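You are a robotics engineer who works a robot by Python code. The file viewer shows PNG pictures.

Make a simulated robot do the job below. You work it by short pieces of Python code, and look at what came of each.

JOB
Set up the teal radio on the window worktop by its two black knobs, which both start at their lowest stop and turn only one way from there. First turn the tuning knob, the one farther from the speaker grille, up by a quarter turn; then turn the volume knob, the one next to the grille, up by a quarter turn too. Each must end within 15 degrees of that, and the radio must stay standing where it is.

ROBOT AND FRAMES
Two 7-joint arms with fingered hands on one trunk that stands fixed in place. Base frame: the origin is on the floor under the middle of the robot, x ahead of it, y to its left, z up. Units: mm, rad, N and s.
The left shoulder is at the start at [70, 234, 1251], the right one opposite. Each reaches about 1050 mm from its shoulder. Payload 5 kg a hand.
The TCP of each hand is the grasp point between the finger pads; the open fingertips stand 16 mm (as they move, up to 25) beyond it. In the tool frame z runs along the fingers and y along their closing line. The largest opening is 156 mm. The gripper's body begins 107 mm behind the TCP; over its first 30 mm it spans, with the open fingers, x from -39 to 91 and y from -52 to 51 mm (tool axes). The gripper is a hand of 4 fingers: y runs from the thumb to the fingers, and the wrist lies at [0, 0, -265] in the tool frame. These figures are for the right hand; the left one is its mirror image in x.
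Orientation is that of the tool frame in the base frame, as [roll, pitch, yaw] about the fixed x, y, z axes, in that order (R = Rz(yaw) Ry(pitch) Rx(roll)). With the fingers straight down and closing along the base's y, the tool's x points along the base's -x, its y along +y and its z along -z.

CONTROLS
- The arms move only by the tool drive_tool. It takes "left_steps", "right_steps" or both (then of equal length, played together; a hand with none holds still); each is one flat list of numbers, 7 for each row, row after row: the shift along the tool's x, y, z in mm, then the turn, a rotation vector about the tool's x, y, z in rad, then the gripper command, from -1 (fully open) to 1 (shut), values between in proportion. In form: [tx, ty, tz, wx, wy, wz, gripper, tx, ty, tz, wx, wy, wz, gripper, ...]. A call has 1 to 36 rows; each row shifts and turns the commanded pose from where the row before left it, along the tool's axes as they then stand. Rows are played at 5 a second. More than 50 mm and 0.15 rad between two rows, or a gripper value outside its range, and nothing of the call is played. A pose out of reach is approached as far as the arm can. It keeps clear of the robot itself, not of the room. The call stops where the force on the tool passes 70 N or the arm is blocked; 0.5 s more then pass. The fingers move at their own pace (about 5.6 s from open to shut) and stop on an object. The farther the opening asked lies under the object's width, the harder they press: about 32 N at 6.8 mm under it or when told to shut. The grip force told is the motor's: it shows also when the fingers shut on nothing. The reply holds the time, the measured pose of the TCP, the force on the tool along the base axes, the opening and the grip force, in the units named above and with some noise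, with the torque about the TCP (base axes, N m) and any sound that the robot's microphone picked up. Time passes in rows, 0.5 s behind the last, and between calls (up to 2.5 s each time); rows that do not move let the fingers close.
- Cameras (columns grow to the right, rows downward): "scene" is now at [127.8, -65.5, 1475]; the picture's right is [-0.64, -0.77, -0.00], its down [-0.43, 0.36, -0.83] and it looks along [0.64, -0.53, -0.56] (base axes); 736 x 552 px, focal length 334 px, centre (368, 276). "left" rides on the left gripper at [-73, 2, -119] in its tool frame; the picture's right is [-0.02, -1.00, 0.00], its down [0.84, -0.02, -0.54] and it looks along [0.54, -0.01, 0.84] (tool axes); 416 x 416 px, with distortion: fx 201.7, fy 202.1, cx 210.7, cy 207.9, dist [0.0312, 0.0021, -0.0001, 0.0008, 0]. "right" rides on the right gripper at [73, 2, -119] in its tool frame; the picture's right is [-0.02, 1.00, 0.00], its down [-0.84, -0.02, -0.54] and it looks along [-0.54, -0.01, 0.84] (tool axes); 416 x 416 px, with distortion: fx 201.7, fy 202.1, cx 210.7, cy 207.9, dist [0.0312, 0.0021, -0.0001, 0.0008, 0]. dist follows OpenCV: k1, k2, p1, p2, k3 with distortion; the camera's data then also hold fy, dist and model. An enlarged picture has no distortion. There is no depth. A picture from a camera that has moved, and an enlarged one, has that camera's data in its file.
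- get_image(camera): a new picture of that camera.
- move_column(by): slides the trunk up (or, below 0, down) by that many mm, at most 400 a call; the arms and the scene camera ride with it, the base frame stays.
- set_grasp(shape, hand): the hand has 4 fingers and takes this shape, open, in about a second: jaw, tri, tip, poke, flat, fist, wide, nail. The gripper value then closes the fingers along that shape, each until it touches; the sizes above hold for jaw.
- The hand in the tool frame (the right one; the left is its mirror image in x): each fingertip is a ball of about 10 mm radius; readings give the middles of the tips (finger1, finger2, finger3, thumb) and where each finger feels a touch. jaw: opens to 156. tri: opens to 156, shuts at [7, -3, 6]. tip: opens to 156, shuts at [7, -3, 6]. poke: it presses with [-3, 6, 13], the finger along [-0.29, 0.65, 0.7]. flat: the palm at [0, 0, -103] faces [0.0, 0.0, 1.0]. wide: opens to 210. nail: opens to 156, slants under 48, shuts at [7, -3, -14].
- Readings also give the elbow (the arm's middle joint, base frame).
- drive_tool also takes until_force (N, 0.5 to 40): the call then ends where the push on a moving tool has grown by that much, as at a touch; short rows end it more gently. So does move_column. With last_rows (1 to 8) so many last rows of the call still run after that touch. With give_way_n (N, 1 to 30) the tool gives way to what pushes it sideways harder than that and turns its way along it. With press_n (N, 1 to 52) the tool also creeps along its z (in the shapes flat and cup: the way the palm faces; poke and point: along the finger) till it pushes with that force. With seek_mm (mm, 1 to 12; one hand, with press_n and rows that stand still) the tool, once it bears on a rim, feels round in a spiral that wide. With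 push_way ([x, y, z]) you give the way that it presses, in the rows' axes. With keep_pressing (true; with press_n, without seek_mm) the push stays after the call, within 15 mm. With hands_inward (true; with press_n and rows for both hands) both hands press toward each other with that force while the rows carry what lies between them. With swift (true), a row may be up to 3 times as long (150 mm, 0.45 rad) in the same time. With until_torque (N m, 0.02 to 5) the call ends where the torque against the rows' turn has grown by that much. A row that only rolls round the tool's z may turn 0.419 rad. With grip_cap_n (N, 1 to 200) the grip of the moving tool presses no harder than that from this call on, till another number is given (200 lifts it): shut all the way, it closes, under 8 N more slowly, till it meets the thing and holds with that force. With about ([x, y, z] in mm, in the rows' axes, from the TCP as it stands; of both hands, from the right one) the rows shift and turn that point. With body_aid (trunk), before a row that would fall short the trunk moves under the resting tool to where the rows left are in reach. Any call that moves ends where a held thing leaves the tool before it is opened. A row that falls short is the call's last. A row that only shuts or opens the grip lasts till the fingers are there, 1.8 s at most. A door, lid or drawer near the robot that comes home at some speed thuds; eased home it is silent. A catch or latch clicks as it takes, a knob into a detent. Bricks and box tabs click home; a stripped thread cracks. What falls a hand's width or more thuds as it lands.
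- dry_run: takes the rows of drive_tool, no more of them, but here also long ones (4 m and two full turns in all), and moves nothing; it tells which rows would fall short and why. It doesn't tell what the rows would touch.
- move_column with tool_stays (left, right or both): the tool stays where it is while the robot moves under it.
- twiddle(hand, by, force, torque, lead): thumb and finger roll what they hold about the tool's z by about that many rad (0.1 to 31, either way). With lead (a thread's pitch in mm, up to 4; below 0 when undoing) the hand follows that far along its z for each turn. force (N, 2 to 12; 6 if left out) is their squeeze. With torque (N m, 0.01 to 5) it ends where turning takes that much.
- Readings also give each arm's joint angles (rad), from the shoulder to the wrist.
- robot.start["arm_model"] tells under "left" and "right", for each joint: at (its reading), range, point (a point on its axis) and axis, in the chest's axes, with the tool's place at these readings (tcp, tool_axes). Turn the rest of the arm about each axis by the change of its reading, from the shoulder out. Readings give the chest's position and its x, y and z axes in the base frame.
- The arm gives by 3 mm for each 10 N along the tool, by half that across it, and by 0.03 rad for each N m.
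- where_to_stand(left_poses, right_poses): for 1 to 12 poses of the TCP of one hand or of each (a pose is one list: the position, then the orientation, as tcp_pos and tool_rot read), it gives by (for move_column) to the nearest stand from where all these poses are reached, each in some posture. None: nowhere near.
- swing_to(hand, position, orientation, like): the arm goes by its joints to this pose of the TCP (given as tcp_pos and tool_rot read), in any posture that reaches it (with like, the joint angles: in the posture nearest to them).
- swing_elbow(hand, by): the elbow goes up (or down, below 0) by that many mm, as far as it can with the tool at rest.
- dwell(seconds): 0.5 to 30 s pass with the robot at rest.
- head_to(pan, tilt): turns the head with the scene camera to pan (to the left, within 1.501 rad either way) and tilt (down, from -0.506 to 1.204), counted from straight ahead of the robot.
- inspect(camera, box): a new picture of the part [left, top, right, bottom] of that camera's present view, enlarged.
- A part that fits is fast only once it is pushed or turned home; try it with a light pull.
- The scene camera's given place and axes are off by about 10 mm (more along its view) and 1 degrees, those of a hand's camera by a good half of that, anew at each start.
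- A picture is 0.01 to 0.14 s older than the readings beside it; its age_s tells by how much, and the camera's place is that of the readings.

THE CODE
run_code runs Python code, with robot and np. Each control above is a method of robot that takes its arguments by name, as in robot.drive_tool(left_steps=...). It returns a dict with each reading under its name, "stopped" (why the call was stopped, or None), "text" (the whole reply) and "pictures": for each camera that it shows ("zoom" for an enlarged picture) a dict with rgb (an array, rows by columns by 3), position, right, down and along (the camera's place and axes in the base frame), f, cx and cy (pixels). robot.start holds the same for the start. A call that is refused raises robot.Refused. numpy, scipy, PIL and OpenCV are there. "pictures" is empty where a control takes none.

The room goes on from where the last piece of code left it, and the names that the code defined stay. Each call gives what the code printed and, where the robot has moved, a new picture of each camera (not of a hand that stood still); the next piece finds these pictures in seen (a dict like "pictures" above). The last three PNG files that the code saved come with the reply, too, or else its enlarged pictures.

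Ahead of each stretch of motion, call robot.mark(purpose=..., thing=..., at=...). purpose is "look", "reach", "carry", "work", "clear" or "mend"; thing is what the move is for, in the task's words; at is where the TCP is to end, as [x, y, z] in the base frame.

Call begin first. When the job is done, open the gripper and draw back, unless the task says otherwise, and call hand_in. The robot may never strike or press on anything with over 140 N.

Request:
begin()

```text
The code runs in /workdir/runs/start0.
time: 0.0
left_tcp_pos: [621.1, -3.1, 1125.4]
left_tool_rot: [3.141, 0.0, -3.139]
left_wrist_force: [0.7, 0.7, 0.4]
left_ft_torque: [0.01, 0.01, 0.0]
left_finger_gap: 156.2
left_grip_force: 0.0
left_shape: jaw
left_fingertips: [[-22.2, 88.3, 5.2], [22.4, 87.6, 5.3], [21.4, -88.5, 5.3], [-22.4, -87.9, 5.6]]
left_joint angles: [1.588, 0.401, -1.274, 1.335, -1.627, 1.871, -0.642]
left_elbow: [406.0, 340.9, 1267.2]
right_tcp_pos: [483.8, -561.3, 1079.9]
right_tool_rot: [3.141, 0.002, -3.139]
right_wrist_force: [0.2, 0.1, -0.1]
right_ft_torque: [-0.02, 0.0, 0.0]
right_finger_gap: 155.9
right_grip_force: 0.0
right_shape: jaw
right_fingertips: [[22.3, 87.1, 6.2], [-21.9, 87.5, 6.1], [-22.1, -87.0, 6.1], [21.8, -87.1, 5.9]]
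right_joint angles: [0.408, 1.894, -0.445, 1.649, -1.278, 1.531, 1.508]
right_elbow: [57.9, -569.1, 1352.0]
trunk travel left (down, up): [-637.0, 303.0]
chest position: [0.2, -0.1, 1250.1]
chest axes: [[1.0, 0.0004, -0.0002], [-0.0004, 1.0, 0.0002], [0.0002, -0.0002, 1.0]]
head pan, tilt: [-0.698, 0.588]
at 0 s; pictures: scene, right, left
```

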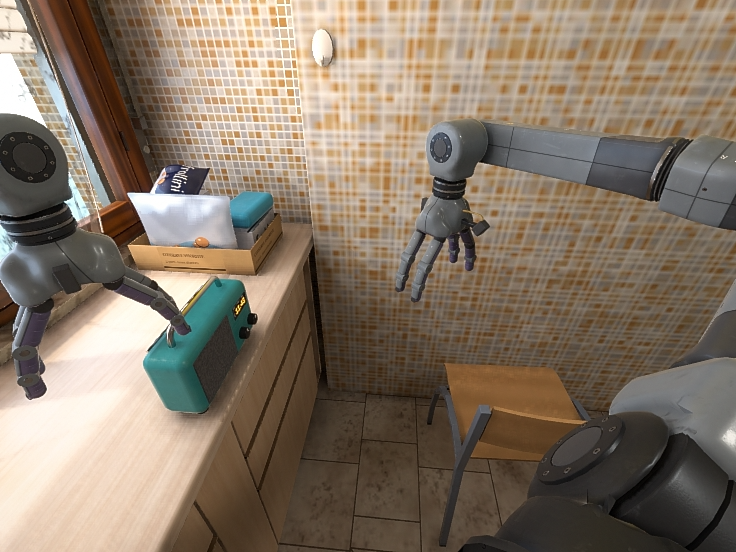

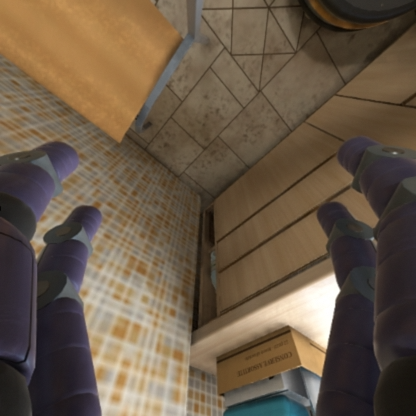

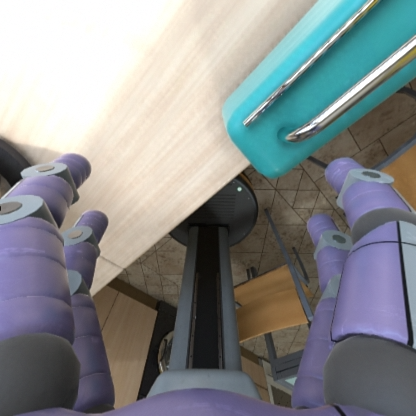

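```python
import numpy as np, json
from PIL import Image
print(robot.start.keys())
for k,v in robot.start['pictures'].items():
    print(k,{a:b for a,b in v.items() if a!='rgb'})
print(robot.start['arm_model'])
z1=robot.inspect(camera='scene',box=[130,260,290,420])
print({a:b for a,b in z1['pictures']['zoom'].items() if a!='rgb'}, z1['pictures']['zoom']['rgb'].shape)
z2=robot.inspect(camera='scene',box=[210,280,280,350])
print({a:b for a,b in z2['pictures']['zoom'].items() if a!='rgb'})
print(z2['text'])
```

```text
dict_keys(['stopped', 'text', 'time', 'left_tcp_pos', 'left_tool_rot', 'left_wrist_force', 'left_ft_torque', 'left_finger_gap', 'left_grip_force', 'left_shape', 'left_fingertips', 'left_joint angles', 'left_elbow', 'right_tcp_pos', 'right_tool_rot', 'right_wrist_force', 'right_ft_torque', 'right_finger_gap', 'right_grip_force', 'right_shape', 'right_fingertips', 'right_joint angles', 'right_elbow', 'trunk travel left (down, up)', 'chest position', 'chest axes', 'head pan, tilt', 'pictures', 'arm_model'])
scene {'position': array([ 127.8,  -65.5, 1475. ]), 'right': array([-6.429e-01, -7.660e-01, -1.000e-04]), 'down': array([-0.4253,  0.3571, -0.8316]), 'along': array([ 0.637 , -0.5346, -0.5553]), 'f': 334.2, 'cx': 368.0, 'cy': 276.0, 'age_s': 0.027}
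right {'position': array([ 409.6, -559. , 1200.2]), 'right': array([ 2.320e-02,  9.997e-01, -6.000e-04]), 'down': array([ 0.8377, -0.019 ,  0.5456]), 'along': array([ 0.5455, -0.0132, -0.838 ]), 'f': 201.7, 'cx': 210.7, 'cy': 207.9, 'fy': 202.1, 'dist': array([ 0.0312,  0.0021, -0.0001,  0.0008,  0.    ]), 'model': 'radial', 'age_s': 0.033}
left {'position': array([ 692.4,   -2.2, 1243.3]), 'right': array([ 2.510e-02, -9.997e-01, -3.000e-04]), 'down': array([-0.8383, -0.0211,  0.5448]), 'along': array([-0.5446, -0.0135, -0.8386]), 'f': 201.7, 'cx': 210.7, 'cy': 207.9, 'fy': 202.1, 'dist': array([ 0.0312,  0.0021, -0.0001,  0.0008,  0.    ]), 'model': 'radial', 'age_s': 0.054}
{'left': {'at': [1.58912, 0.40073, -1.27392, 1.33483, -1.62734, 1.87029, -0.64228], 'range': [[-1.15192, 2.96706], [-0.40143, 2.56563], [-2.56563, 2.56563], [0.03491, 2.51327], [-2.86234, 2.86234], [-2.00713, 2.00713], [-3.00197, 3.00197]], 'point': [[69.8, 157.3, 0.1], [69.8, 233.9, 0.0], [166.9, 275.0, 1.8], [405.4, 342.1, 15.8], [509.4, 257.8, 54.0], [619.7, -2.6, 138.8], [619.7, -2.6, 83.8]], 'axis': [[0.0, -1.0, 0.0002], [-0.0184, 0.0002, 0.9998], [-0.9206, -0.3901, -0.0169], [0.1318, -0.2696, -0.9539], [-0.5727, 0.7647, -0.2952], [0.8004, 0.5995, 0.0003], [-0.0004, 0.0, 1.0]], 'slides': [False, False, False, False, False, False, False], 'tcp': [619.8, -2.6, -125.8], 'tool_axes': [[-1.0, -0.0005, -0.0004], [-0.0005, 1.0, 0.0], [0.0004, 0.0, -1.0]]}, 'right': {'at': [0.40823, 1.89298, -0.44558, 1.64951, -1.27793, 1.53083, 1.50814], 'range': [[-1.15192, 2.96706], [-0.40143, 2.56563], [-2.56563, 2.56563], [0.03491, 2.51327], [-2.86234, 2.86234], [-2.00713, 2.00713], [-3.00197, 3.00197]], 'point': [[69.8, -156.7, 0.1], [69.8, -233.3, 0.1], [56.6, -333.3, 30.8], [58.1, -571.1, 101.8], [191.4, -610.8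, 105.9], [482.2, -560.8, 94.5], [482.2, -560.8, 39.5]], 'axis': [[0.0, -1.0, 0.0002], [-0.9178, -0.0001, -0.3971], [-0.1257, -0.9485, 0.2908], [0.0557, 0.2859, 0.9566], [0.9973, -0.0615, -0.0397], [0.0615, 0.9981, -0.0002], [0.0003, -0.0002, -1.0]], 'slides': [False, False, False, False, False, False, False], 'tcp': [482.3, -560.8, -170.1], 'tool_axes': [[-1.0, -0.001, -0.0003], [-0.001, 1.0, -0.0002], [0.0003, -0.0002, -1.0]]}}
{'position': array([ 127.8,  -65.5, 1475. ]), 'right': array([-6.429e-01, -7.660e-01, -1.000e-04]), 'down': array([-0.4253,  0.3571, -0.8316]), 'along': array([ 0.637 , -0.5346, -0.5553]), 'f': 1153.0, 'cx': 913.1, 'cy': 55.2, 'age_s': 0.027} (552, 736, 3)
{'position': array([ 127.8,  -65.5, 1475. ]), 'right': array([-6.429e-01, -7.660e-01, -1.000e-04]), 'down': array([-0.4253,  0.3571, -0.8316]), 'along': array([ 0.637 , -0.5346, -0.5553]), 'f': 2635.4, 'cx': 1337.9, 'cy': -31.5, 'age_s': 0.027}
7.89 times; it has an f, cx and cy of its own
at 0 s; pictures: 002_zoom.png, 003_zoom.png
```

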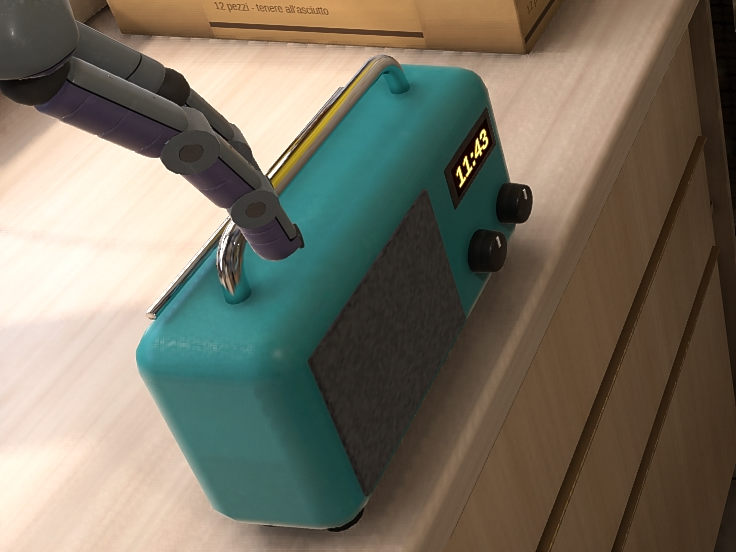

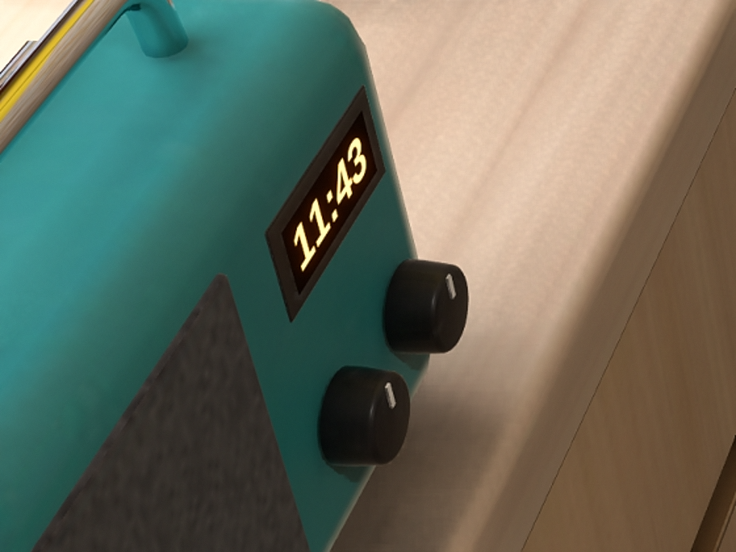

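```python
import cv2
from scipy.spatial.transform import Rotation as Rot
def ray(p,u,v):
    if 'dist' in p:
        K=np.array([[p['f'],0,p['cx']],[0,p['fy'],p['cy']],[0,0,1]])
        x,y=cv2.undistortPoints(np.array([[[u,v]]],float),K,np.array(p['dist']))[0,0]
    else:
        x=(u-p['cx'])/p['f'];y=(v-p['cy'])/p['f']
    d=x*p['right']+y*p['down']+p['along']
    return np.array(p['position'],float),d/np.linalg.norm(d)
def tri(rs):
    A=np.zeros((3,3));b=np.zeros(3)
    for o,d in rs:
        M=np.eye(3)-np.outer(d,d);A+=M;b+=M@o
    x=np.linalg.solve(A,b)
    return x,[np.linalg.norm(np.cross(x-o,d)) for o,d in rs]
def atz(r,z):
    o,d=r;return o+d*(z-o[2])/d[2]
def proj(p,X):
    d=np.array(X)-p['position'];c=np.array([d@p['right'],d@p['down'],d@p['along']])
    x,y=c[:2]/c[2]
    if 'dist' in p:
        k1,k2,p1,p2,k3=p['dist'];r2=x*x+y*y;s=1+k1*r2+k2*r2*r2
        x,y=x*s+2*p1*x*y+p2*(r2+2*x*x),y*s+p1*(r2+2*y*y)+2*p2*x*y
        return np.array([p['f']*x+p['cx'],p['fy']*y+p['cy']])
    return np.array([p['f']*x+p['cx'],p['f']*y+p['cy']])
np.set_printoptions(precision=3,suppress=True)
Z1=z1['pictures']['zoom'];Z2=z2['pictures']['zoom']
L1=robot.inspect(camera='left',box=[210,0,416,206])['pictures']['zoom']
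R1=robot.inspect(camera='right',box=[170,230,356,416])['pictures']['zoom']
Z3=robot.inspect(camera='scene',box=[190,170,350,290])['pictures']['zoom']
print(L1['rgb'].shape)
```

```text
(416, 416, 3)
at 0 s; pictures: 004_zoom.png, 005_zoom.png, 006_zoom.png
```

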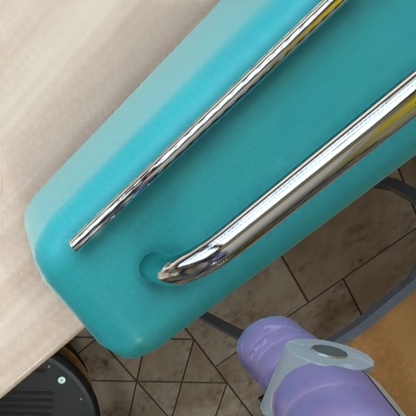

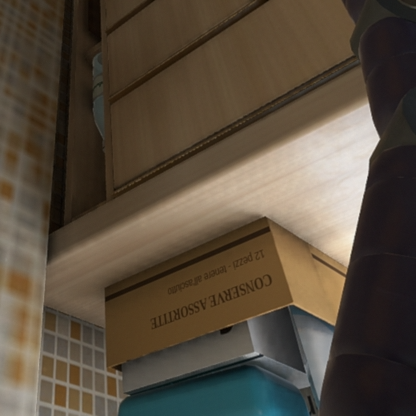

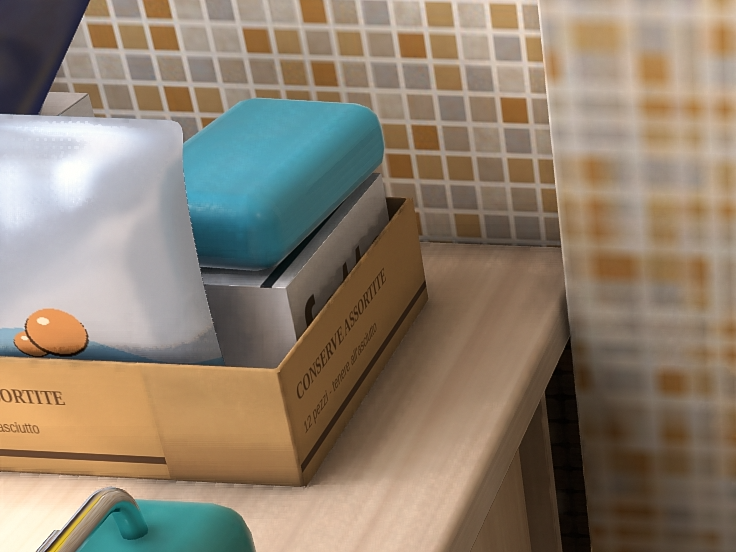

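```python
print('antenna tip',tri([ray(Z1,151,316),ray(L1,74,246)]))
print('handle foot',tri([ray(Z1,237,296),ray(L1,156,268)]))
print('box bottom near',tri([ray(Z3,304,485),ray(R1,266,217)]))
print('box top near',tri([ray(Z3,279,369),ray(R1,294,304)]))
print('box bottom far',tri([ray(Z3,427,298),ray(R1,105,288)]))
print('box top far',tri([ray(Z3,414,198),ray(R1,106,368)]))
S=robot.start['pictures']['scene']
for z in (840,860,880):
    print(z,[atz(ray(Z1,*p),z) for p in [(690,0),(560,260),(440,540),(345,528)]])
```

```text
antenna tip (array([ 659.946,  -34.231, 1064.798]), [np.float64(2.383530906748081), np.float64(2.3835309067480743)])
handle foot (array([ 651.555,  -69.764, 1061.421]), [np.float64(2.0193246319684115), np.float64(2.0193246319684537)])
box bottom near (array([1009.701, -353.576,  898.397]), [np.float64(3.399610147369887), np.float64(3.399610147370014)])
box top near (array([1006.792, -353.022,  990.884]), [np.float64(1.9012935115333076), np.float64(1.901293511533894)])
box bottom far (array([1226.409, -558.876,  890.128]), [np.float64(1.8795012615250413), np.float64(1.8795012615254525)])
box top far (array([1220.388, -558.899,  984.246]), [np.float64(0.576871215307975), np.float64(0.5768712153084079)])
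840 [array([1090.842, -562.542,  840.   ]), array([ 812.807, -279.208,  840.   ]), array([ 634.42 , -114.722,  840.   ]), array([679.983, -73.115, 840.   ])]
860 [array([1060.51 , -546.887,  860.   ]), array([ 791.232, -272.477,  860.   ]), array([ 618.464, -113.172,  860.   ]), array([662.592, -72.875, 860.   ])]
880 [array([1030.178, -531.232,  880.   ]), array([ 769.657, -265.746,  880.   ]), array([ 602.507, -111.621,  880.   ]), array([645.2  , -72.635, 880.   ])]
at 0 s; pictures: none, as the robot has not moved
```

```python
def hdir(p,a,b):
    A=atz(ray(p,*a),900);B=atz(ray(p,*b),900);d=B-A
    return np.degrees(np.arctan2(d[1],d[0]))
print('grille top',hdir(Z1,(311,361),(427,189)),'bottom',hdir(Z1,(362,494),(467,316)))
print('disp top',hdir(Z2,(266,234),(363,86)),'bottom',hdir(Z2,(291,322),(385,171)))
print('knobs',hdir(Z2,(390,395),(451,286)))
print('antenna L',hdir(L1,(74,246),(336,0)), 'antenna S',hdir(Z1,(151,316),(340,91)))
print('edge',hdir(Z1,(440,540),(690,0)))
for z in (890,900,910):
    print(z,[atz(ray(Z1,*p),z) for p in [(690,0),(560,260),(440,540),(345,530)]])
print('handle far foot',atz(ray(Z1,399,88),1061))
print('top corners L',[atz(ray(L1,*p),1048) for p in [(25,215),(35,260),(90,335),(135,358),(200,320),(415,158)]])
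```

```text
grille top -45.095193394378406 bottom -46.670575364411405
disp top -44.61888946539141 bottom -44.85543729453527
knobs -44.98037439060855
antenna L -44.64120991548136 antenna S -44.2872458202433
edge -44.45495706062307
890 [array([1015.012, -523.405,  890.   ]), array([ 758.869, -262.381,  890.   ]), array([ 594.529, -110.846,  890.   ]), array([635.206, -72.1  , 890.   ])]
900 [array([ 999.846, -515.577,  900.   ]), array([ 748.082, -259.015,  900.   ]), array([ 586.551, -110.071,  900.   ]), array([626.533, -71.988, 900.   ])]
910 [array([ 984.68, -507.75,  910.  ]), array([ 737.294, -255.65 ,  910.   ]), array([ 578.572, -109.296,  910.   ]), array([617.859, -71.875, 910.   ])]
handle far foot [ 779.686 -196.296 1061.   ]
top corners L [array([ 668.266,  -12.575, 1048.   ]), array([ 650.279,  -18.015, 1048.   ]), array([ 615.862,  -47.327, 1048.   ]), array([ 604.208,  -71.772, 1048.   ]), array([ 624.761,  -99.018, 1048.   ]), array([ 692.479, -165.136, 1048.   ])]
at 0 s; pictures: none, as the robot has not moved
```

```python
a=np.radians(-45);U=np.array([np.cos(a),np.sin(a),0]);N=np.array([-0.70711,-0.70711,0]);Zv=np.array([0,0,1.])
def atn(r,c):
    o,d=r;return o+d*(c-o@N)/(d@N)
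def un(p):return np.array([p@U,p@N,p[2]])
print('handle',un(np.array([651.5,-69.8,1061])),un(np.array([779.7,-196.3,1061])),'edge',un(np.array([748,-259,900])))
for c in (-365,-370,-375):
    print(c)
    print(' grille',[un(atn(ray(Z1,*p),c)) for p in [(311,361),(427,189),(362,494),(467,316)]])
    print(' disp',[un(atn(ray(Z2,*p),c)) for p in [(266,234),(363,86),(291,322),(385,171)]])
    print(' knob base',[un(atn(ray(Z2,*p),c)) for p in [(338,415),(403,306)]])
    for h in (16,20):
        print(' knob face',h,[un(atn(ray(Z2,*p),c+h)) for p in [(390,417),(450,308),(392,372),(383,463)]])
```

```text
handle [ 510.036 -411.326 1061.   ] [ 690.136 -412.528 1061.   ] edge [ 712.057 -345.777  900.   ]
-365
 grille [array([ 488.847, -365.   , 1045.6  ]), array([ 616.331, -365.   , 1045.317]), array([ 485.512, -365.   ,  947.342]), array([ 617.531, -365.   ,  941.206])]
 disp [array([ 637.232, -365.   , 1041.166]), array([ 701.04 , -365.   , 1041.745]), array([ 636.956, -365.   , 1011.468]), array([ 701.221, -365.   , 1011.703])]
 knob base [array([ 645.938, -365.   ,  969.762]), array([ 692.478, -365.   ,  968.883])]
 knob face 16 [array([ 644.039, -349.   ,  972.117]), array([ 689.026, -349.   ,  972.329]), array([ 650.823, -349.   ,  982.444]), array([ 634.776, -349.   ,  963.825])]
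 knob face 20 [array([ 637.384, -345.   ,  978.714]), array([ 681.781, -345.   ,  978.922]), array([ 644.079, -345.   ,  988.905]), array([ 628.243, -345.   ,  970.53 ])]
-370
 grille [array([ 494.333, -370.   , 1038.91 ]), array([ 623.803, -370.   , 1038.623]), array([ 490.946, -370.   ,  939.121]), array([ 625.022, -370.   ,  932.89 ])]
 disp [array([ 645.03 , -370.   , 1034.407]), array([ 709.832, -370.   , 1034.996]), array([ 644.749, -370.   , 1004.247]), array([ 710.015, -370.   , 1004.486])]
 knob base [array([ 653.871, -370.   ,  961.891]), array([ 701.136, -370.   ,  960.999])]
 knob face 16 [array([ 652.358, -354.   ,  963.872]), array([ 698.083, -354.   ,  964.087]), array([ 659.253, -354.   ,  974.368]), array([ 642.943, -354.   ,  955.443])]
 knob face 20 [array([ 645.703, -350.   ,  970.468]), array([ 690.838, -350.   ,  970.68 ]), array([ 652.509, -350.   ,  980.829]), array([ 636.41 , -350.   ,  962.148])]
-375
 grille [array([ 499.82, -375.  , 1032.22]), array([ 631.275, -375.   , 1031.929]), array([ 496.38 , -375.   ,  930.901]), array([ 632.513, -375.   ,  924.574])]
 disp [array([ 652.828, -375.   , 1027.648]), array([ 718.624, -375.   , 1028.246]), array([ 652.543, -375.   ,  997.026]), array([ 718.81 , -375.   ,  997.268])]
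 knob base [array([ 661.805, -375.   ,  954.02 ]), array([ 709.795, -375.   ,  953.114])]
 knob face 16 [array([ 660.677, -359.   ,  955.627]), array([ 707.139, -359.   ,  955.845]), array([ 667.683, -359.   ,  966.292]), array([ 651.11 , -359.   ,  947.062])]
 knob face 20 [array([ 654.022, -355.   ,  962.223]), array([ 699.894, -355.   ,  962.438]), array([ 660.939, -355.   ,  972.753]), array([ 644.576, -355.   ,  953.767])]
at 0 s; pictures: none, as the robot has not moved
```

```python
from scipy.spatial.transform import Slerp
def W(u,n,z):return u*U+n*N+z*Zv
def Rtool(roll_deg,pitch_deg=0):
    # roll: clockwise (seen from the front) of tool y from straight up
    z=-N/np.linalg.norm(N);y=Zv;x=np.cross(y,z)
    R=np.column_stack([x,y,z])
    return R@Rot.from_rotvec([0,0,np.radians(roll_deg)]).as_matrix()
def pose(r,h='right'):
    return np.array(r[h+'_tcp_pos'],float),Rot.from_euler('xyz',r[h+'_tool_rot']).as_matrix()
def rows_from(p0,R0,poses):
    out=[];p,R=p0,R0
    for (q,Q,g) in poses:
        out+=list(R.T@(q-p))+list(Rot.from_matrix(R.T@Q).as_rotvec())+[g]
        p,R=q,Q
    return [float(x) for x in out]
def line(p0,R0,p1,R1,n,g0,g1,ease=True):
    sl=Slerp([0,1],Rot.from_matrix([R0,R1]));res=[]
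    for i in range(1,n+1):
        t=i/n
        s=0.5*t+0.5*(3*t*t-2*t**3) if ease else t
        s=min(1,max(0,s))
        res.append((p0+(p1-p0)*s,sl(s).as_matrix(),g0+(g1-g0)*t))
    return res
p0,R0=pose(robot.start)
print('wall foot',[un(atz(ray(S,*p),0)) for p in [(330,390),(440,398)]])
print('chair back',[atz(ray(S,485,408),z) for z in (750,800,850)],'seat',[atz(ray(S,*p),450) for p in [(446,365),(553,368)]])
print('chair seat corner', tri([ray(S,446,365),ray(robot.start['pictures']['right'],121,142)]))
R1_=Rtool(-45)
pinch=np.array([7,-3,6.])
pre=W(697,-353+90,964)-R1_@pinch
ps=line(p0,R0,pre,R1_,16,0.3,0.3)
g=W(697,-358,964)
ps2=[(g-R1_@pinch,R1_,0.3)]+[(g-Rtool(a)@pinch,Rtool(a),0.3) for a in (-15,15,45)]
d=robot.dry_run(right_steps=rows_from(p0,R0,ps+ps2))
print(d['text']);print(pre)
```

```text
wall foot [array([1244.011, -341.592,    0.   ]), array([1244.763,  230.422,    0.   ])]
chair back [array([ 327.915, -608.33 ,  750.   ]), array([ 314.114, -570.893,  800.   ]), array([ 300.313, -533.456,  850.   ])] seat [array([ 620.901, -881.347,  450.   ]), array([  342.185, -1189.881,   450.   ])]
chair seat corner (array([ 612.502, -884.873,  451.654]), [np.float64(9.013104217353687), np.float64(9.013104217353765)])
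every row is in reach
right fingertips at the last pose, as now bent (base frame): [[783.0, -277.0, 1039.0], [804.0, -299.0, 1008.0], [717.0, -212.0, 885.0], [695.0, -190.0, 916.0]]
[ 676.581 -313.126  971.071]
at 0 s; pictures: scene
```

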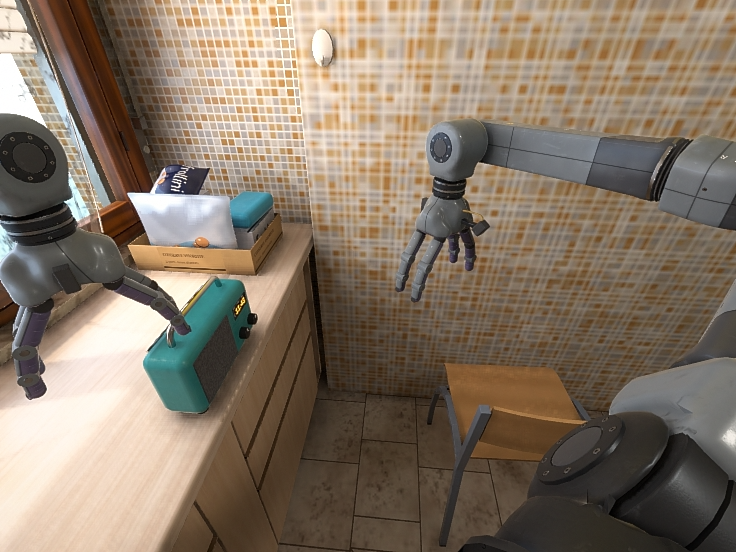

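```python
robot.mark(purpose='reach',thing='tuning knob',at=[float(x) for x in g-R1_@pinch])
r=robot.set_grasp(shape='tip',hand='right')
print(r['text'])
```

```text
time: 0.9
left_tcp_pos: [621.0, -3.5, 1125.4]
left_tool_rot: [3.141, 0.0, -3.14]
left_wrist_force: [-0.5, -1.1, -0.7]
left_ft_torque: [0.02, 0.01, -0.03]
left_finger_gap: 156.2
left_grip_force: 0.0
left_shape: jaw
left_fingertips: [[-22.2, 88.3, 5.2], [22.4, 87.6, 5.3], [21.4, -88.5, 5.3], [-22.4, -87.9, 5.6]]
left_joint angles: [1.588, 0.401, -1.274, 1.335, -1.627, 1.871, -0.642]
left_elbow: [404.4, 342.5, 1266.4]
right_tcp_pos: [483.5, -561.5, 1079.9]
right_tool_rot: [3.141, 0.002, -3.139]
right_wrist_force: [0.3, -0.5, -0.2]
right_ft_torque: [-0.01, -0.04, 0.0]
right_finger_gap: 155.9
right_grip_force: 0.1
right_shape: tip
right_fingertips: [[22.3, 87.1, 6.2], [-21.9, 87.5, 6.1], [-22.1, -87.0, 6.1], [21.8, -87.1, 5.9]]
right_joint angles: [0.408, 1.894, -0.445, 1.649, -1.278, 1.531, 1.508]
right_elbow: [58.4, -569.8, 1353.5]
trunk travel left (down, up): [-637.0, 303.0]
chest position: [0.2, -0.1, 1250.1]
chest axes: [[1.0, -0.0001, -0.0002], [0.0001, 1.0, 0.0002], [0.0002, -0.0002, 1.0]]
head pan, tilt: [-0.698, 0.588]
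at 1 s; pictures: scene
```

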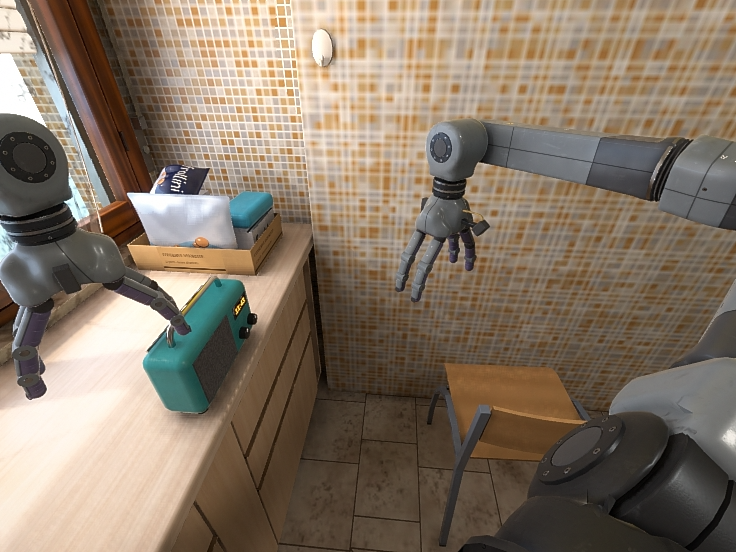

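```python
def show(r):
    for k in ['stopped','time','right_tcp_pos','right_tool_rot','right_wrist_force','right_ft_torque','right_finger_gap','right_grip_force','right_fingertips','right_joint angles','right_elbow','left_tcp_pos','chest position']:
        print(k,r.get(k))
    for k in r:
        if k not in robot.start: print('  *',k,r[k])
    print('tcp u,n,z',un(np.array(r['right_tcp_pos'])))
p0,R0=pose(r)
ps=line(p0,R0,pre,R1_,16,0.38,0.38)
r=robot.drive_tool(right_steps=rows_from(p0,R0,ps))
show(r)
```

```text
stopped None
time 4.6
right_tcp_pos [677.0, -314.8, 972.3]
right_tool_rot [1.58, 0.783, 2.364]
right_wrist_force [0.1, -0.2, 0.1]
right_ft_torque [-0.02, 0.0, -0.02]
right_finger_gap 48.9
right_grip_force 0.1
right_fingertips [[22.6, 32.7, 6.1], [-22.6, 33.3, 6.2], [-22.1, -33.0, 5.6], [22.1, -33.1, 6.5]]
right_joint angles [0.932, 1.44, -1.616, 1.805, 0.764, 0.698, -0.365]
right_elbow [132.8, -578.7, 1204.2]
left_tcp_pos [621.5, -3.3, 1125.1]
chest position [0.4, -0.1, 1250.1]
  * right joints allow a turn about the tool's z of [3.316, -2.618]
tcp u,n,z [ 701.309 -256.115  972.3  ]
at 5 s; pictures: scene, right
```

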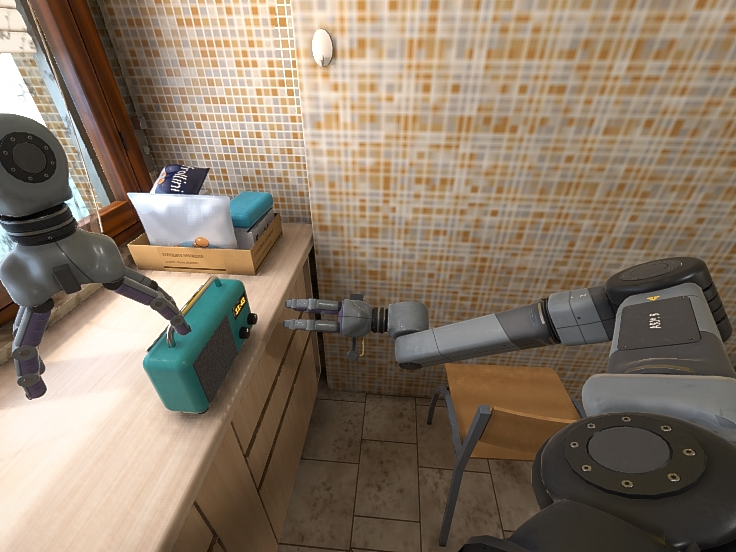

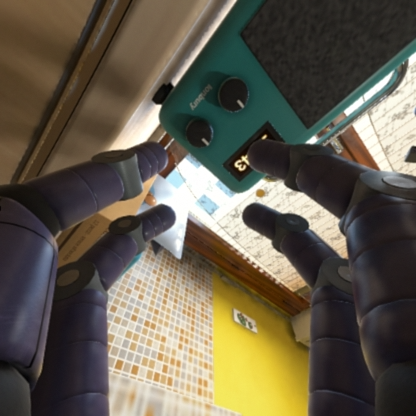

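```python
rA=r
HA=robot.inspect(camera='right',box=[165,60,265,160])['pictures']['zoom']
HA2=robot.inspect(camera='right',box=[110,0,330,220])['pictures']['zoom']
SA=robot.inspect(camera='scene',box=[225,270,365,375])['pictures']['zoom']
for nm,p in (('HA',HA),('HA2',HA2)):
    im=(255*(p['rgb']/255.)**0.6).astype(np.uint8)
    Image.fromarray(im).resize((832,832),Image.BICUBIC).save(nm+'.png')
Image.fromarray(SA['rgb']).save('SA.png')
print({a:b for a,b in HA.items() if a!='rgb'})
```

```text
{'position': array([ 556.2, -360.6,  922.5]), 'right': array([-0.485,  0.489,  0.725]), 'down': array([ 0.049, -0.812,  0.581]), 'along': array([0.873, 0.318, 0.37 ]), 'f': 842.4, 'cx': 190.2, 'cy': 610.5, 'age_s': 0.043}
at 5 s; pictures: HA.png, HA2.png, SA.png
```

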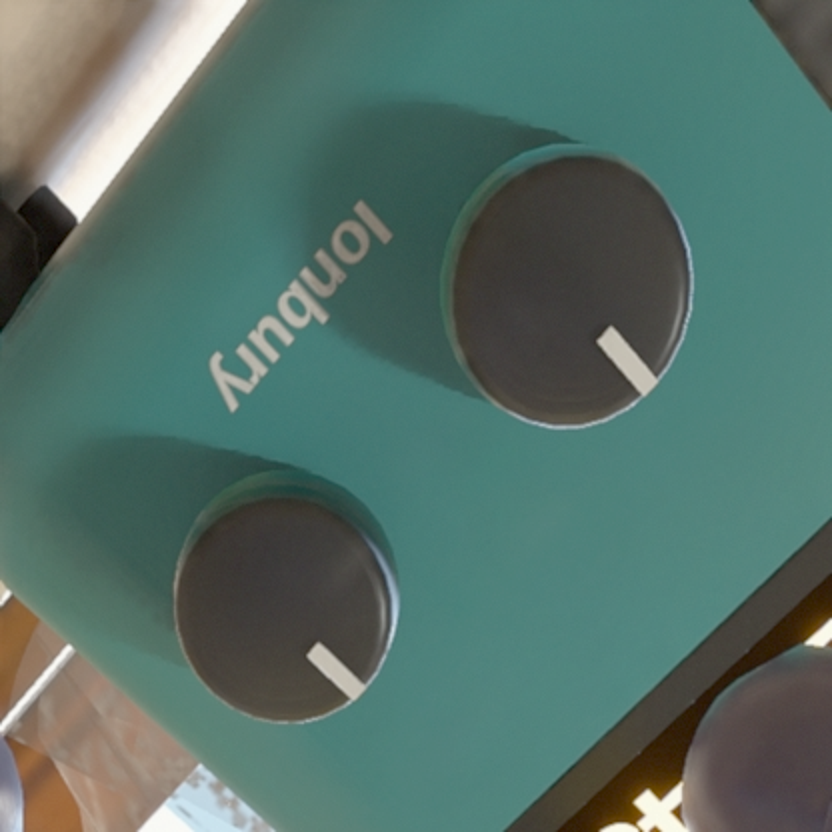

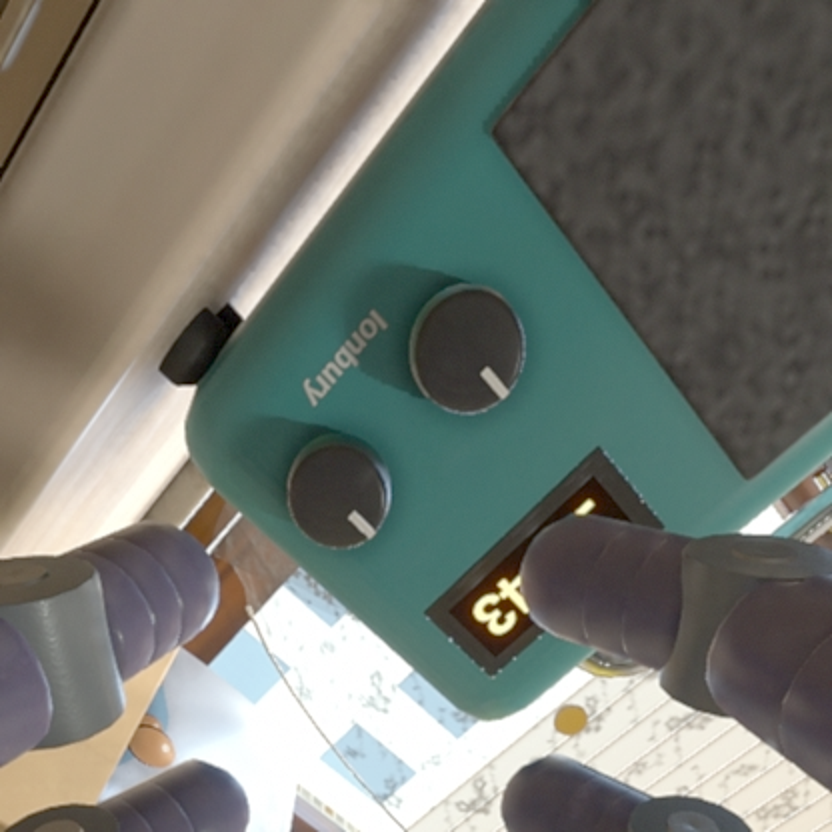

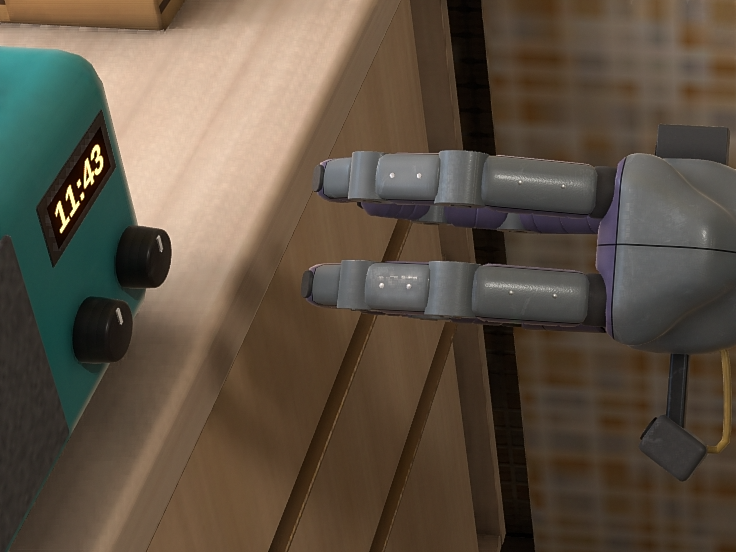

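```python
def h(p,u,v):return ray(p,u/2,v/2)
def T(rs):
    x,e=tri(rs);return un(x),np.round(e,2)
print('tune mark',T([h(HA,337,672),ray(Z2,452,286)]))
print('vol mark',T([h(HA,628,361),ray(Z2,391,395)]))
print('grille BR',T([h(HA2,493,133),ray(Z1,467,316)]))
print('grille TR',T([h(HA2,746,479),ray(Z1,427,189)]))
print('disp BL',T([h(HA2,600,447),ray(Z2,291,322)]))
print('disp BR',T([h(HA2,425,612),ray(Z2,385,171)]))
print('disp TR',T([h(HA2,492,676),ray(Z2,363,86)]))
pA,RA=pose(rA)
for t in rA['right_fingertips']:
    X=pA+RA@np.array(t)
    print(t,'SA',proj(SA,X),'r px',10*SA['f']/((X-SA['position'])@SA['along']),'HA2',2*proj(HA2,X),20*HA2['f']/((X-HA2['position'])@HA2['along']))
rr=robot.get_image(camera='right');show(rr)
HF=robot.inspect(camera='right',box=[110,100,310,300])['pictures']['zoom']
def sphere_outline(p,X,rad):
    o=p['position'];d=X-o;L=np.linalg.norm(d);d=d/L
    a=np.cross(d,[0,0,1.]);a/=np.linalg.norm(a);b=np.cross(d,a)
    s=rad/L;c=np.sqrt(1-s*s)
    return np.array([proj(p,o+100*(c*d+s*(np.cos(t)*a+np.sin(t)*b))) for t in np.linspace(0,2*np.pi,60)])
def overlay(p,curves,name,sc=2,gam=0.6):
    im=(255*(p['rgb']/255.)**gam).astype(np.uint8)
    im=cv2.resize(im,None,fx=sc,fy=sc,interpolation=cv2.INTER_CUBIC)
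    for c in curves:
        cv2.polylines(im,[np.round(np.array(c)*sc*16).astype(np.int32)],False,(255,40,40),1,cv2.LINE_AA,4)
    Image.fromarray(im).save(name)
pA,RA=pose(rr)
tips=[pA+RA@np.array(t) for t in rr['right_fingertips']]
overlay(HF,[sphere_outline(HF,X,10) for X in tips],'o1.png')
SB=robot.inspect(camera='scene',box=[270,288,334,336])['pictures']['zoom']
overlay(SB,[sphere_outline(SB,X,10) for X in tips],'o2.png',sc=1.5,gam=0.8)
```

```text
tune mark (array([ 699.377, -357.096,  962.251]), array([7.18, 7.18]))
vol mark (array([ 650.337, -355.054,  963.037]), array([8.08, 8.08]))
grille BR (array([ 616.973, -367.969,  927.473]), array([9.69, 9.69]))
grille TR (array([ 616.331, -369.958, 1035.711]), array([7.33, 7.33]))
disp BL (array([ 639.903, -371.5  ,  998.873]), array([7.35, 7.35]))
disp BR (array([ 708.656, -374.097,  997.851]), array([6.48, 6.48]))
disp TR (array([ 708.328, -373.813, 1029.721]), array([5.74, 5.74]))
[22.6, 32.7, 6.1] SA [336.291 299.721] r px 24.194591338095886 HA2 [570.422 627.374] 58.8346673252816
[-22.6, 33.3, 6.2] SA [346.689 190.541] r px 23.92211803969378 HA2 [548.706 838.283] 49.504745909065825
[-22.1, -33.0, 5.6] SA [390.168 207.845] r px 21.985704677942532 HA2 [220.513 844.434] 49.50245602813181
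[22.1, -33.1, 6.5] SA [378.81  305.863] r px 22.22178167029161 HA2 [185.516 637.822] 58.21887464897665
stopped None
time None
right_tcp_pos None
right_tool_rot None
right_wrist_force None
right_ft_torque None
right_finger_gap None
right_grip_force None
right_fingertips None
right_joint angles None
right_elbow None
left_tcp_pos None
chest position None
  * taken 
Traceback (most recent call last):
  File "code10", line 16, in <module>
    rr=robot.get_image(camera='right');show(rr)
                                       ~~~~^^^^
  File "code8", line 7, in show
    print('tcp u,n,z',un(np.array(r['right_tcp_pos'])))
                                  ~^^^^^^^^^^^^^^^^^
KeyError: 'right_tcp_pos'
at 5 s; pictures: none, as the robot has not moved
```

```python
HF=robot.inspect(camera='right',box=[110,100,310,300])['pictures']['zoom']
def sphere_outline(p,X,rad):
    o=p['position'];d=X-o;L=np.linalg.norm(d);d=d/L
    a=np.cross(d,[0,0,1.]);a/=np.linalg.norm(a);b=np.cross(d,a)
    s=rad/L;c=np.sqrt(1-s*s)
    return np.array([proj(p,o+100*(c*d+s*(np.cos(t)*a+np.sin(t)*b))) for t in np.linspace(0,2*np.pi,60)])
def overlay(p,curves,name,sc=2,gam=0.6):
    im=(255*(p['rgb']/255.)**gam).astype(np.uint8)
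    im=cv2.resize(im,None,fx=sc,fy=sc,interpolation=cv2.INTER_CUBIC)
    for c in curves:
        cv2.polylines(im,[np.round((np.array(c)*sc-0.5)*16).astype(np.int32)],False,(255,40,40),1,cv2.LINE_AA,4)
    Image.fromarray(im).save(name)
pA,RA=pose(rA)
print(HF['position'],HA['position'],rA['pictures']['right']['position'],RA.T@(HF['position']-pA))
for k in ('right','down','along'):print(RA.T@HF[k], R0.T@robot.start['pictures']['right'][k])
tips=[pA+RA@np.array(t) for t in rA['right_fingertips']]
overlay(HF,[sphere_outline(HF,X,10) for X in tips],'o1.png')
SB=robot.inspect(camera='scene',box=[270,288,334,336])['pictures']['zoom']
overlay(SB,[sphere_outline(SB,X,10) for X in tips],'o2.png',sc=1.5,gam=0.8)
```

```text
Traceback (most recent call last):
  File "code11", line 15, in <module>
    print(HF['position'],HA['position'],rA['pictures']['right']['position'],RA.T@(HF['position']-pA))
                                        ~~~~~~~~~~~~~~^^^^^^^^^
KeyError: 'right'
at 5 s; pictures: 017_zoom.png
```

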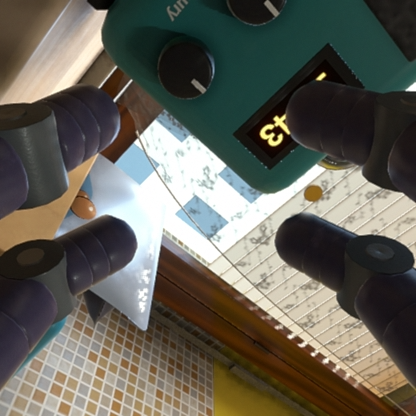

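```python
ps_,Rs_=pose(robot.start);C0=robot.start['pictures']['right']
camp=Rs_.T@(C0['position']-ps_);camR=Rs_.T@np.column_stack([C0[k] for k in ('right','down','along')])
print(camp,camR)
print(HF['position'],HA['position'],RA.T@(HF['position']-pA))
print(RA.T@np.column_stack([HF[k] for k in ('right','down','along')]))
def tool_from_cam(p):
    Rc=np.column_stack([p[k] for k in ('right','down','along')])
    R=Rot.from_matrix(Rc@camR.T).as_matrix()
    return p['position']-R@camp,R
pA2,RA2=tool_from_cam(HF);print(pA,pA2,pre,Rot.from_matrix(R1_.T@RA2).as_rotvec(),Rot.from_matrix(R1_.T@RA).as_rotvec())
tips=[pA2+RA2@np.array(t) for t in rA['right_fingertips']]
overlay(HF,[sphere_outline(HF,X,10) for X in tips],'o1.png')
SB=robot.inspect(camera='scene',box=[270,288,334,336])['pictures']['zoom']
overlay(SB,[sphere_outline(SB,X,10) for X in tips],'o2.png',sc=1.5,gam=0.8)
```

```text
[  73.953    2.564 -120.447] [[-0.026 -0.839 -0.544]
 [ 1.    -0.021 -0.015]
 [ 0.001 -0.544  0.839]]
[ 556.2 -360.6  922.5] [ 556.2 -360.6  922.5] [  73.37     1.679 -117.407]
[[-0.023 -0.839 -0.544]
 [ 1.    -0.02  -0.012]
 [-0.001 -0.544  0.839]]
[ 677.  -314.8  972.3] [ 679.658 -313.178  972.422] [ 676.581 -313.126  971.071] [ 0.001  0.005 -0.   ] [0.004 0.006 0.002]
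at 5 s; pictures: o1.png, o2.png
```

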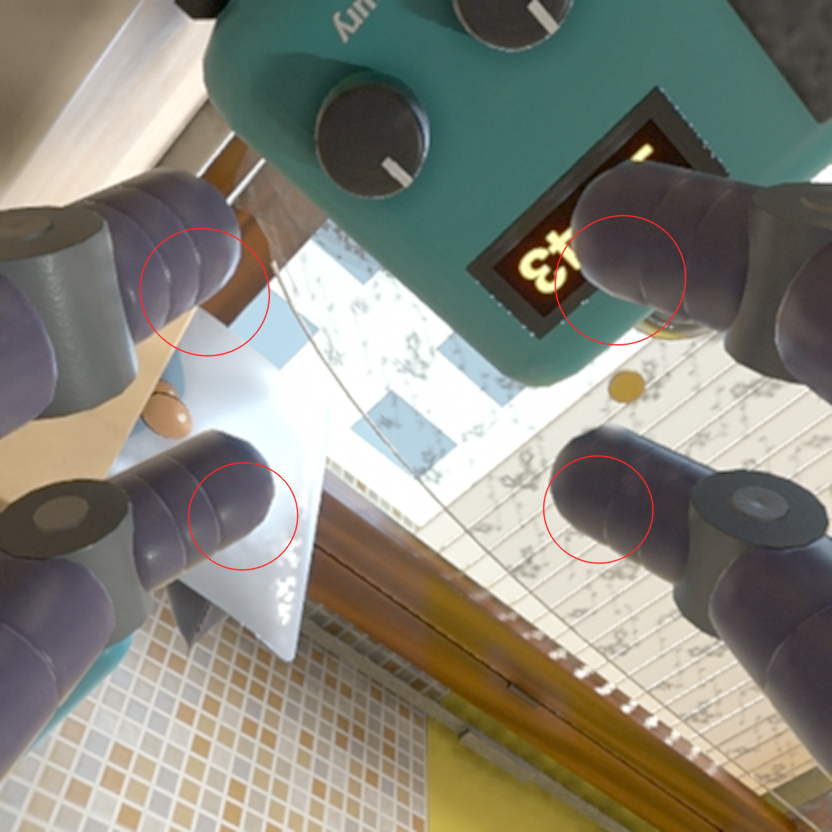

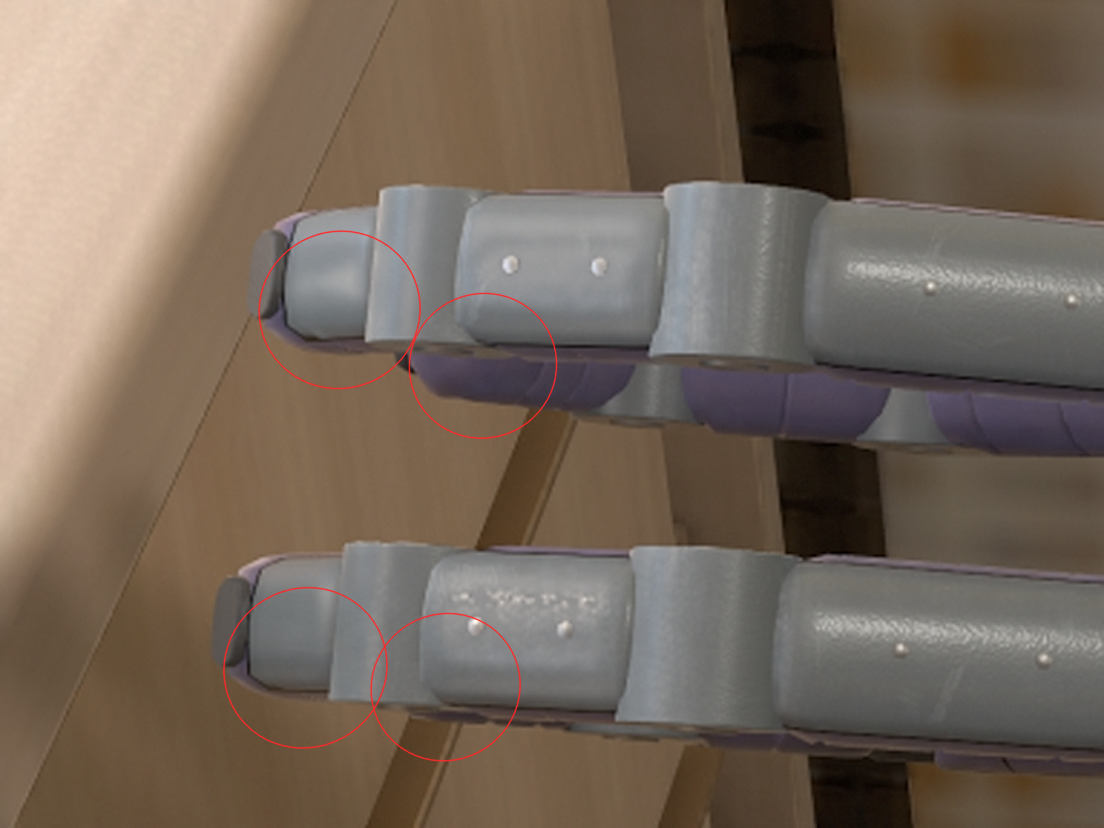

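```python
tips0=[ps_+Rs_@np.array(t) for t in robot.start['right_fingertips']]
overlay(C0,[sphere_outline(C0,X,10) for X in tips0],'o1.png',sc=3)
pl,Rl=pose(robot.start,'left')
tipsL=[pl+Rl@np.array(t) for t in robot.start['left_fingertips']]
SL=robot.inspect(camera='scene',box=[0,270,220,420])['pictures']['zoom']
overlay(SL,[sphere_outline(SL,X,10) for X in tipsL],'o2.png',sc=1.5,gam=0.8)
HW=robot.inspect(camera='right',box=[116,0,416,300])['pictures']['zoom']
overlay(HW,[],'o3.png',sc=3)
print([proj(C0,X)*3 for X in tips0])
```

```text
[array([1029.543,  497.196]), array([973.253, 661.9  ]), array([300.256, 675.734]), array([234.134, 519.039])]
at 5 s; pictures: o1.png, o2.png, o3.png
```

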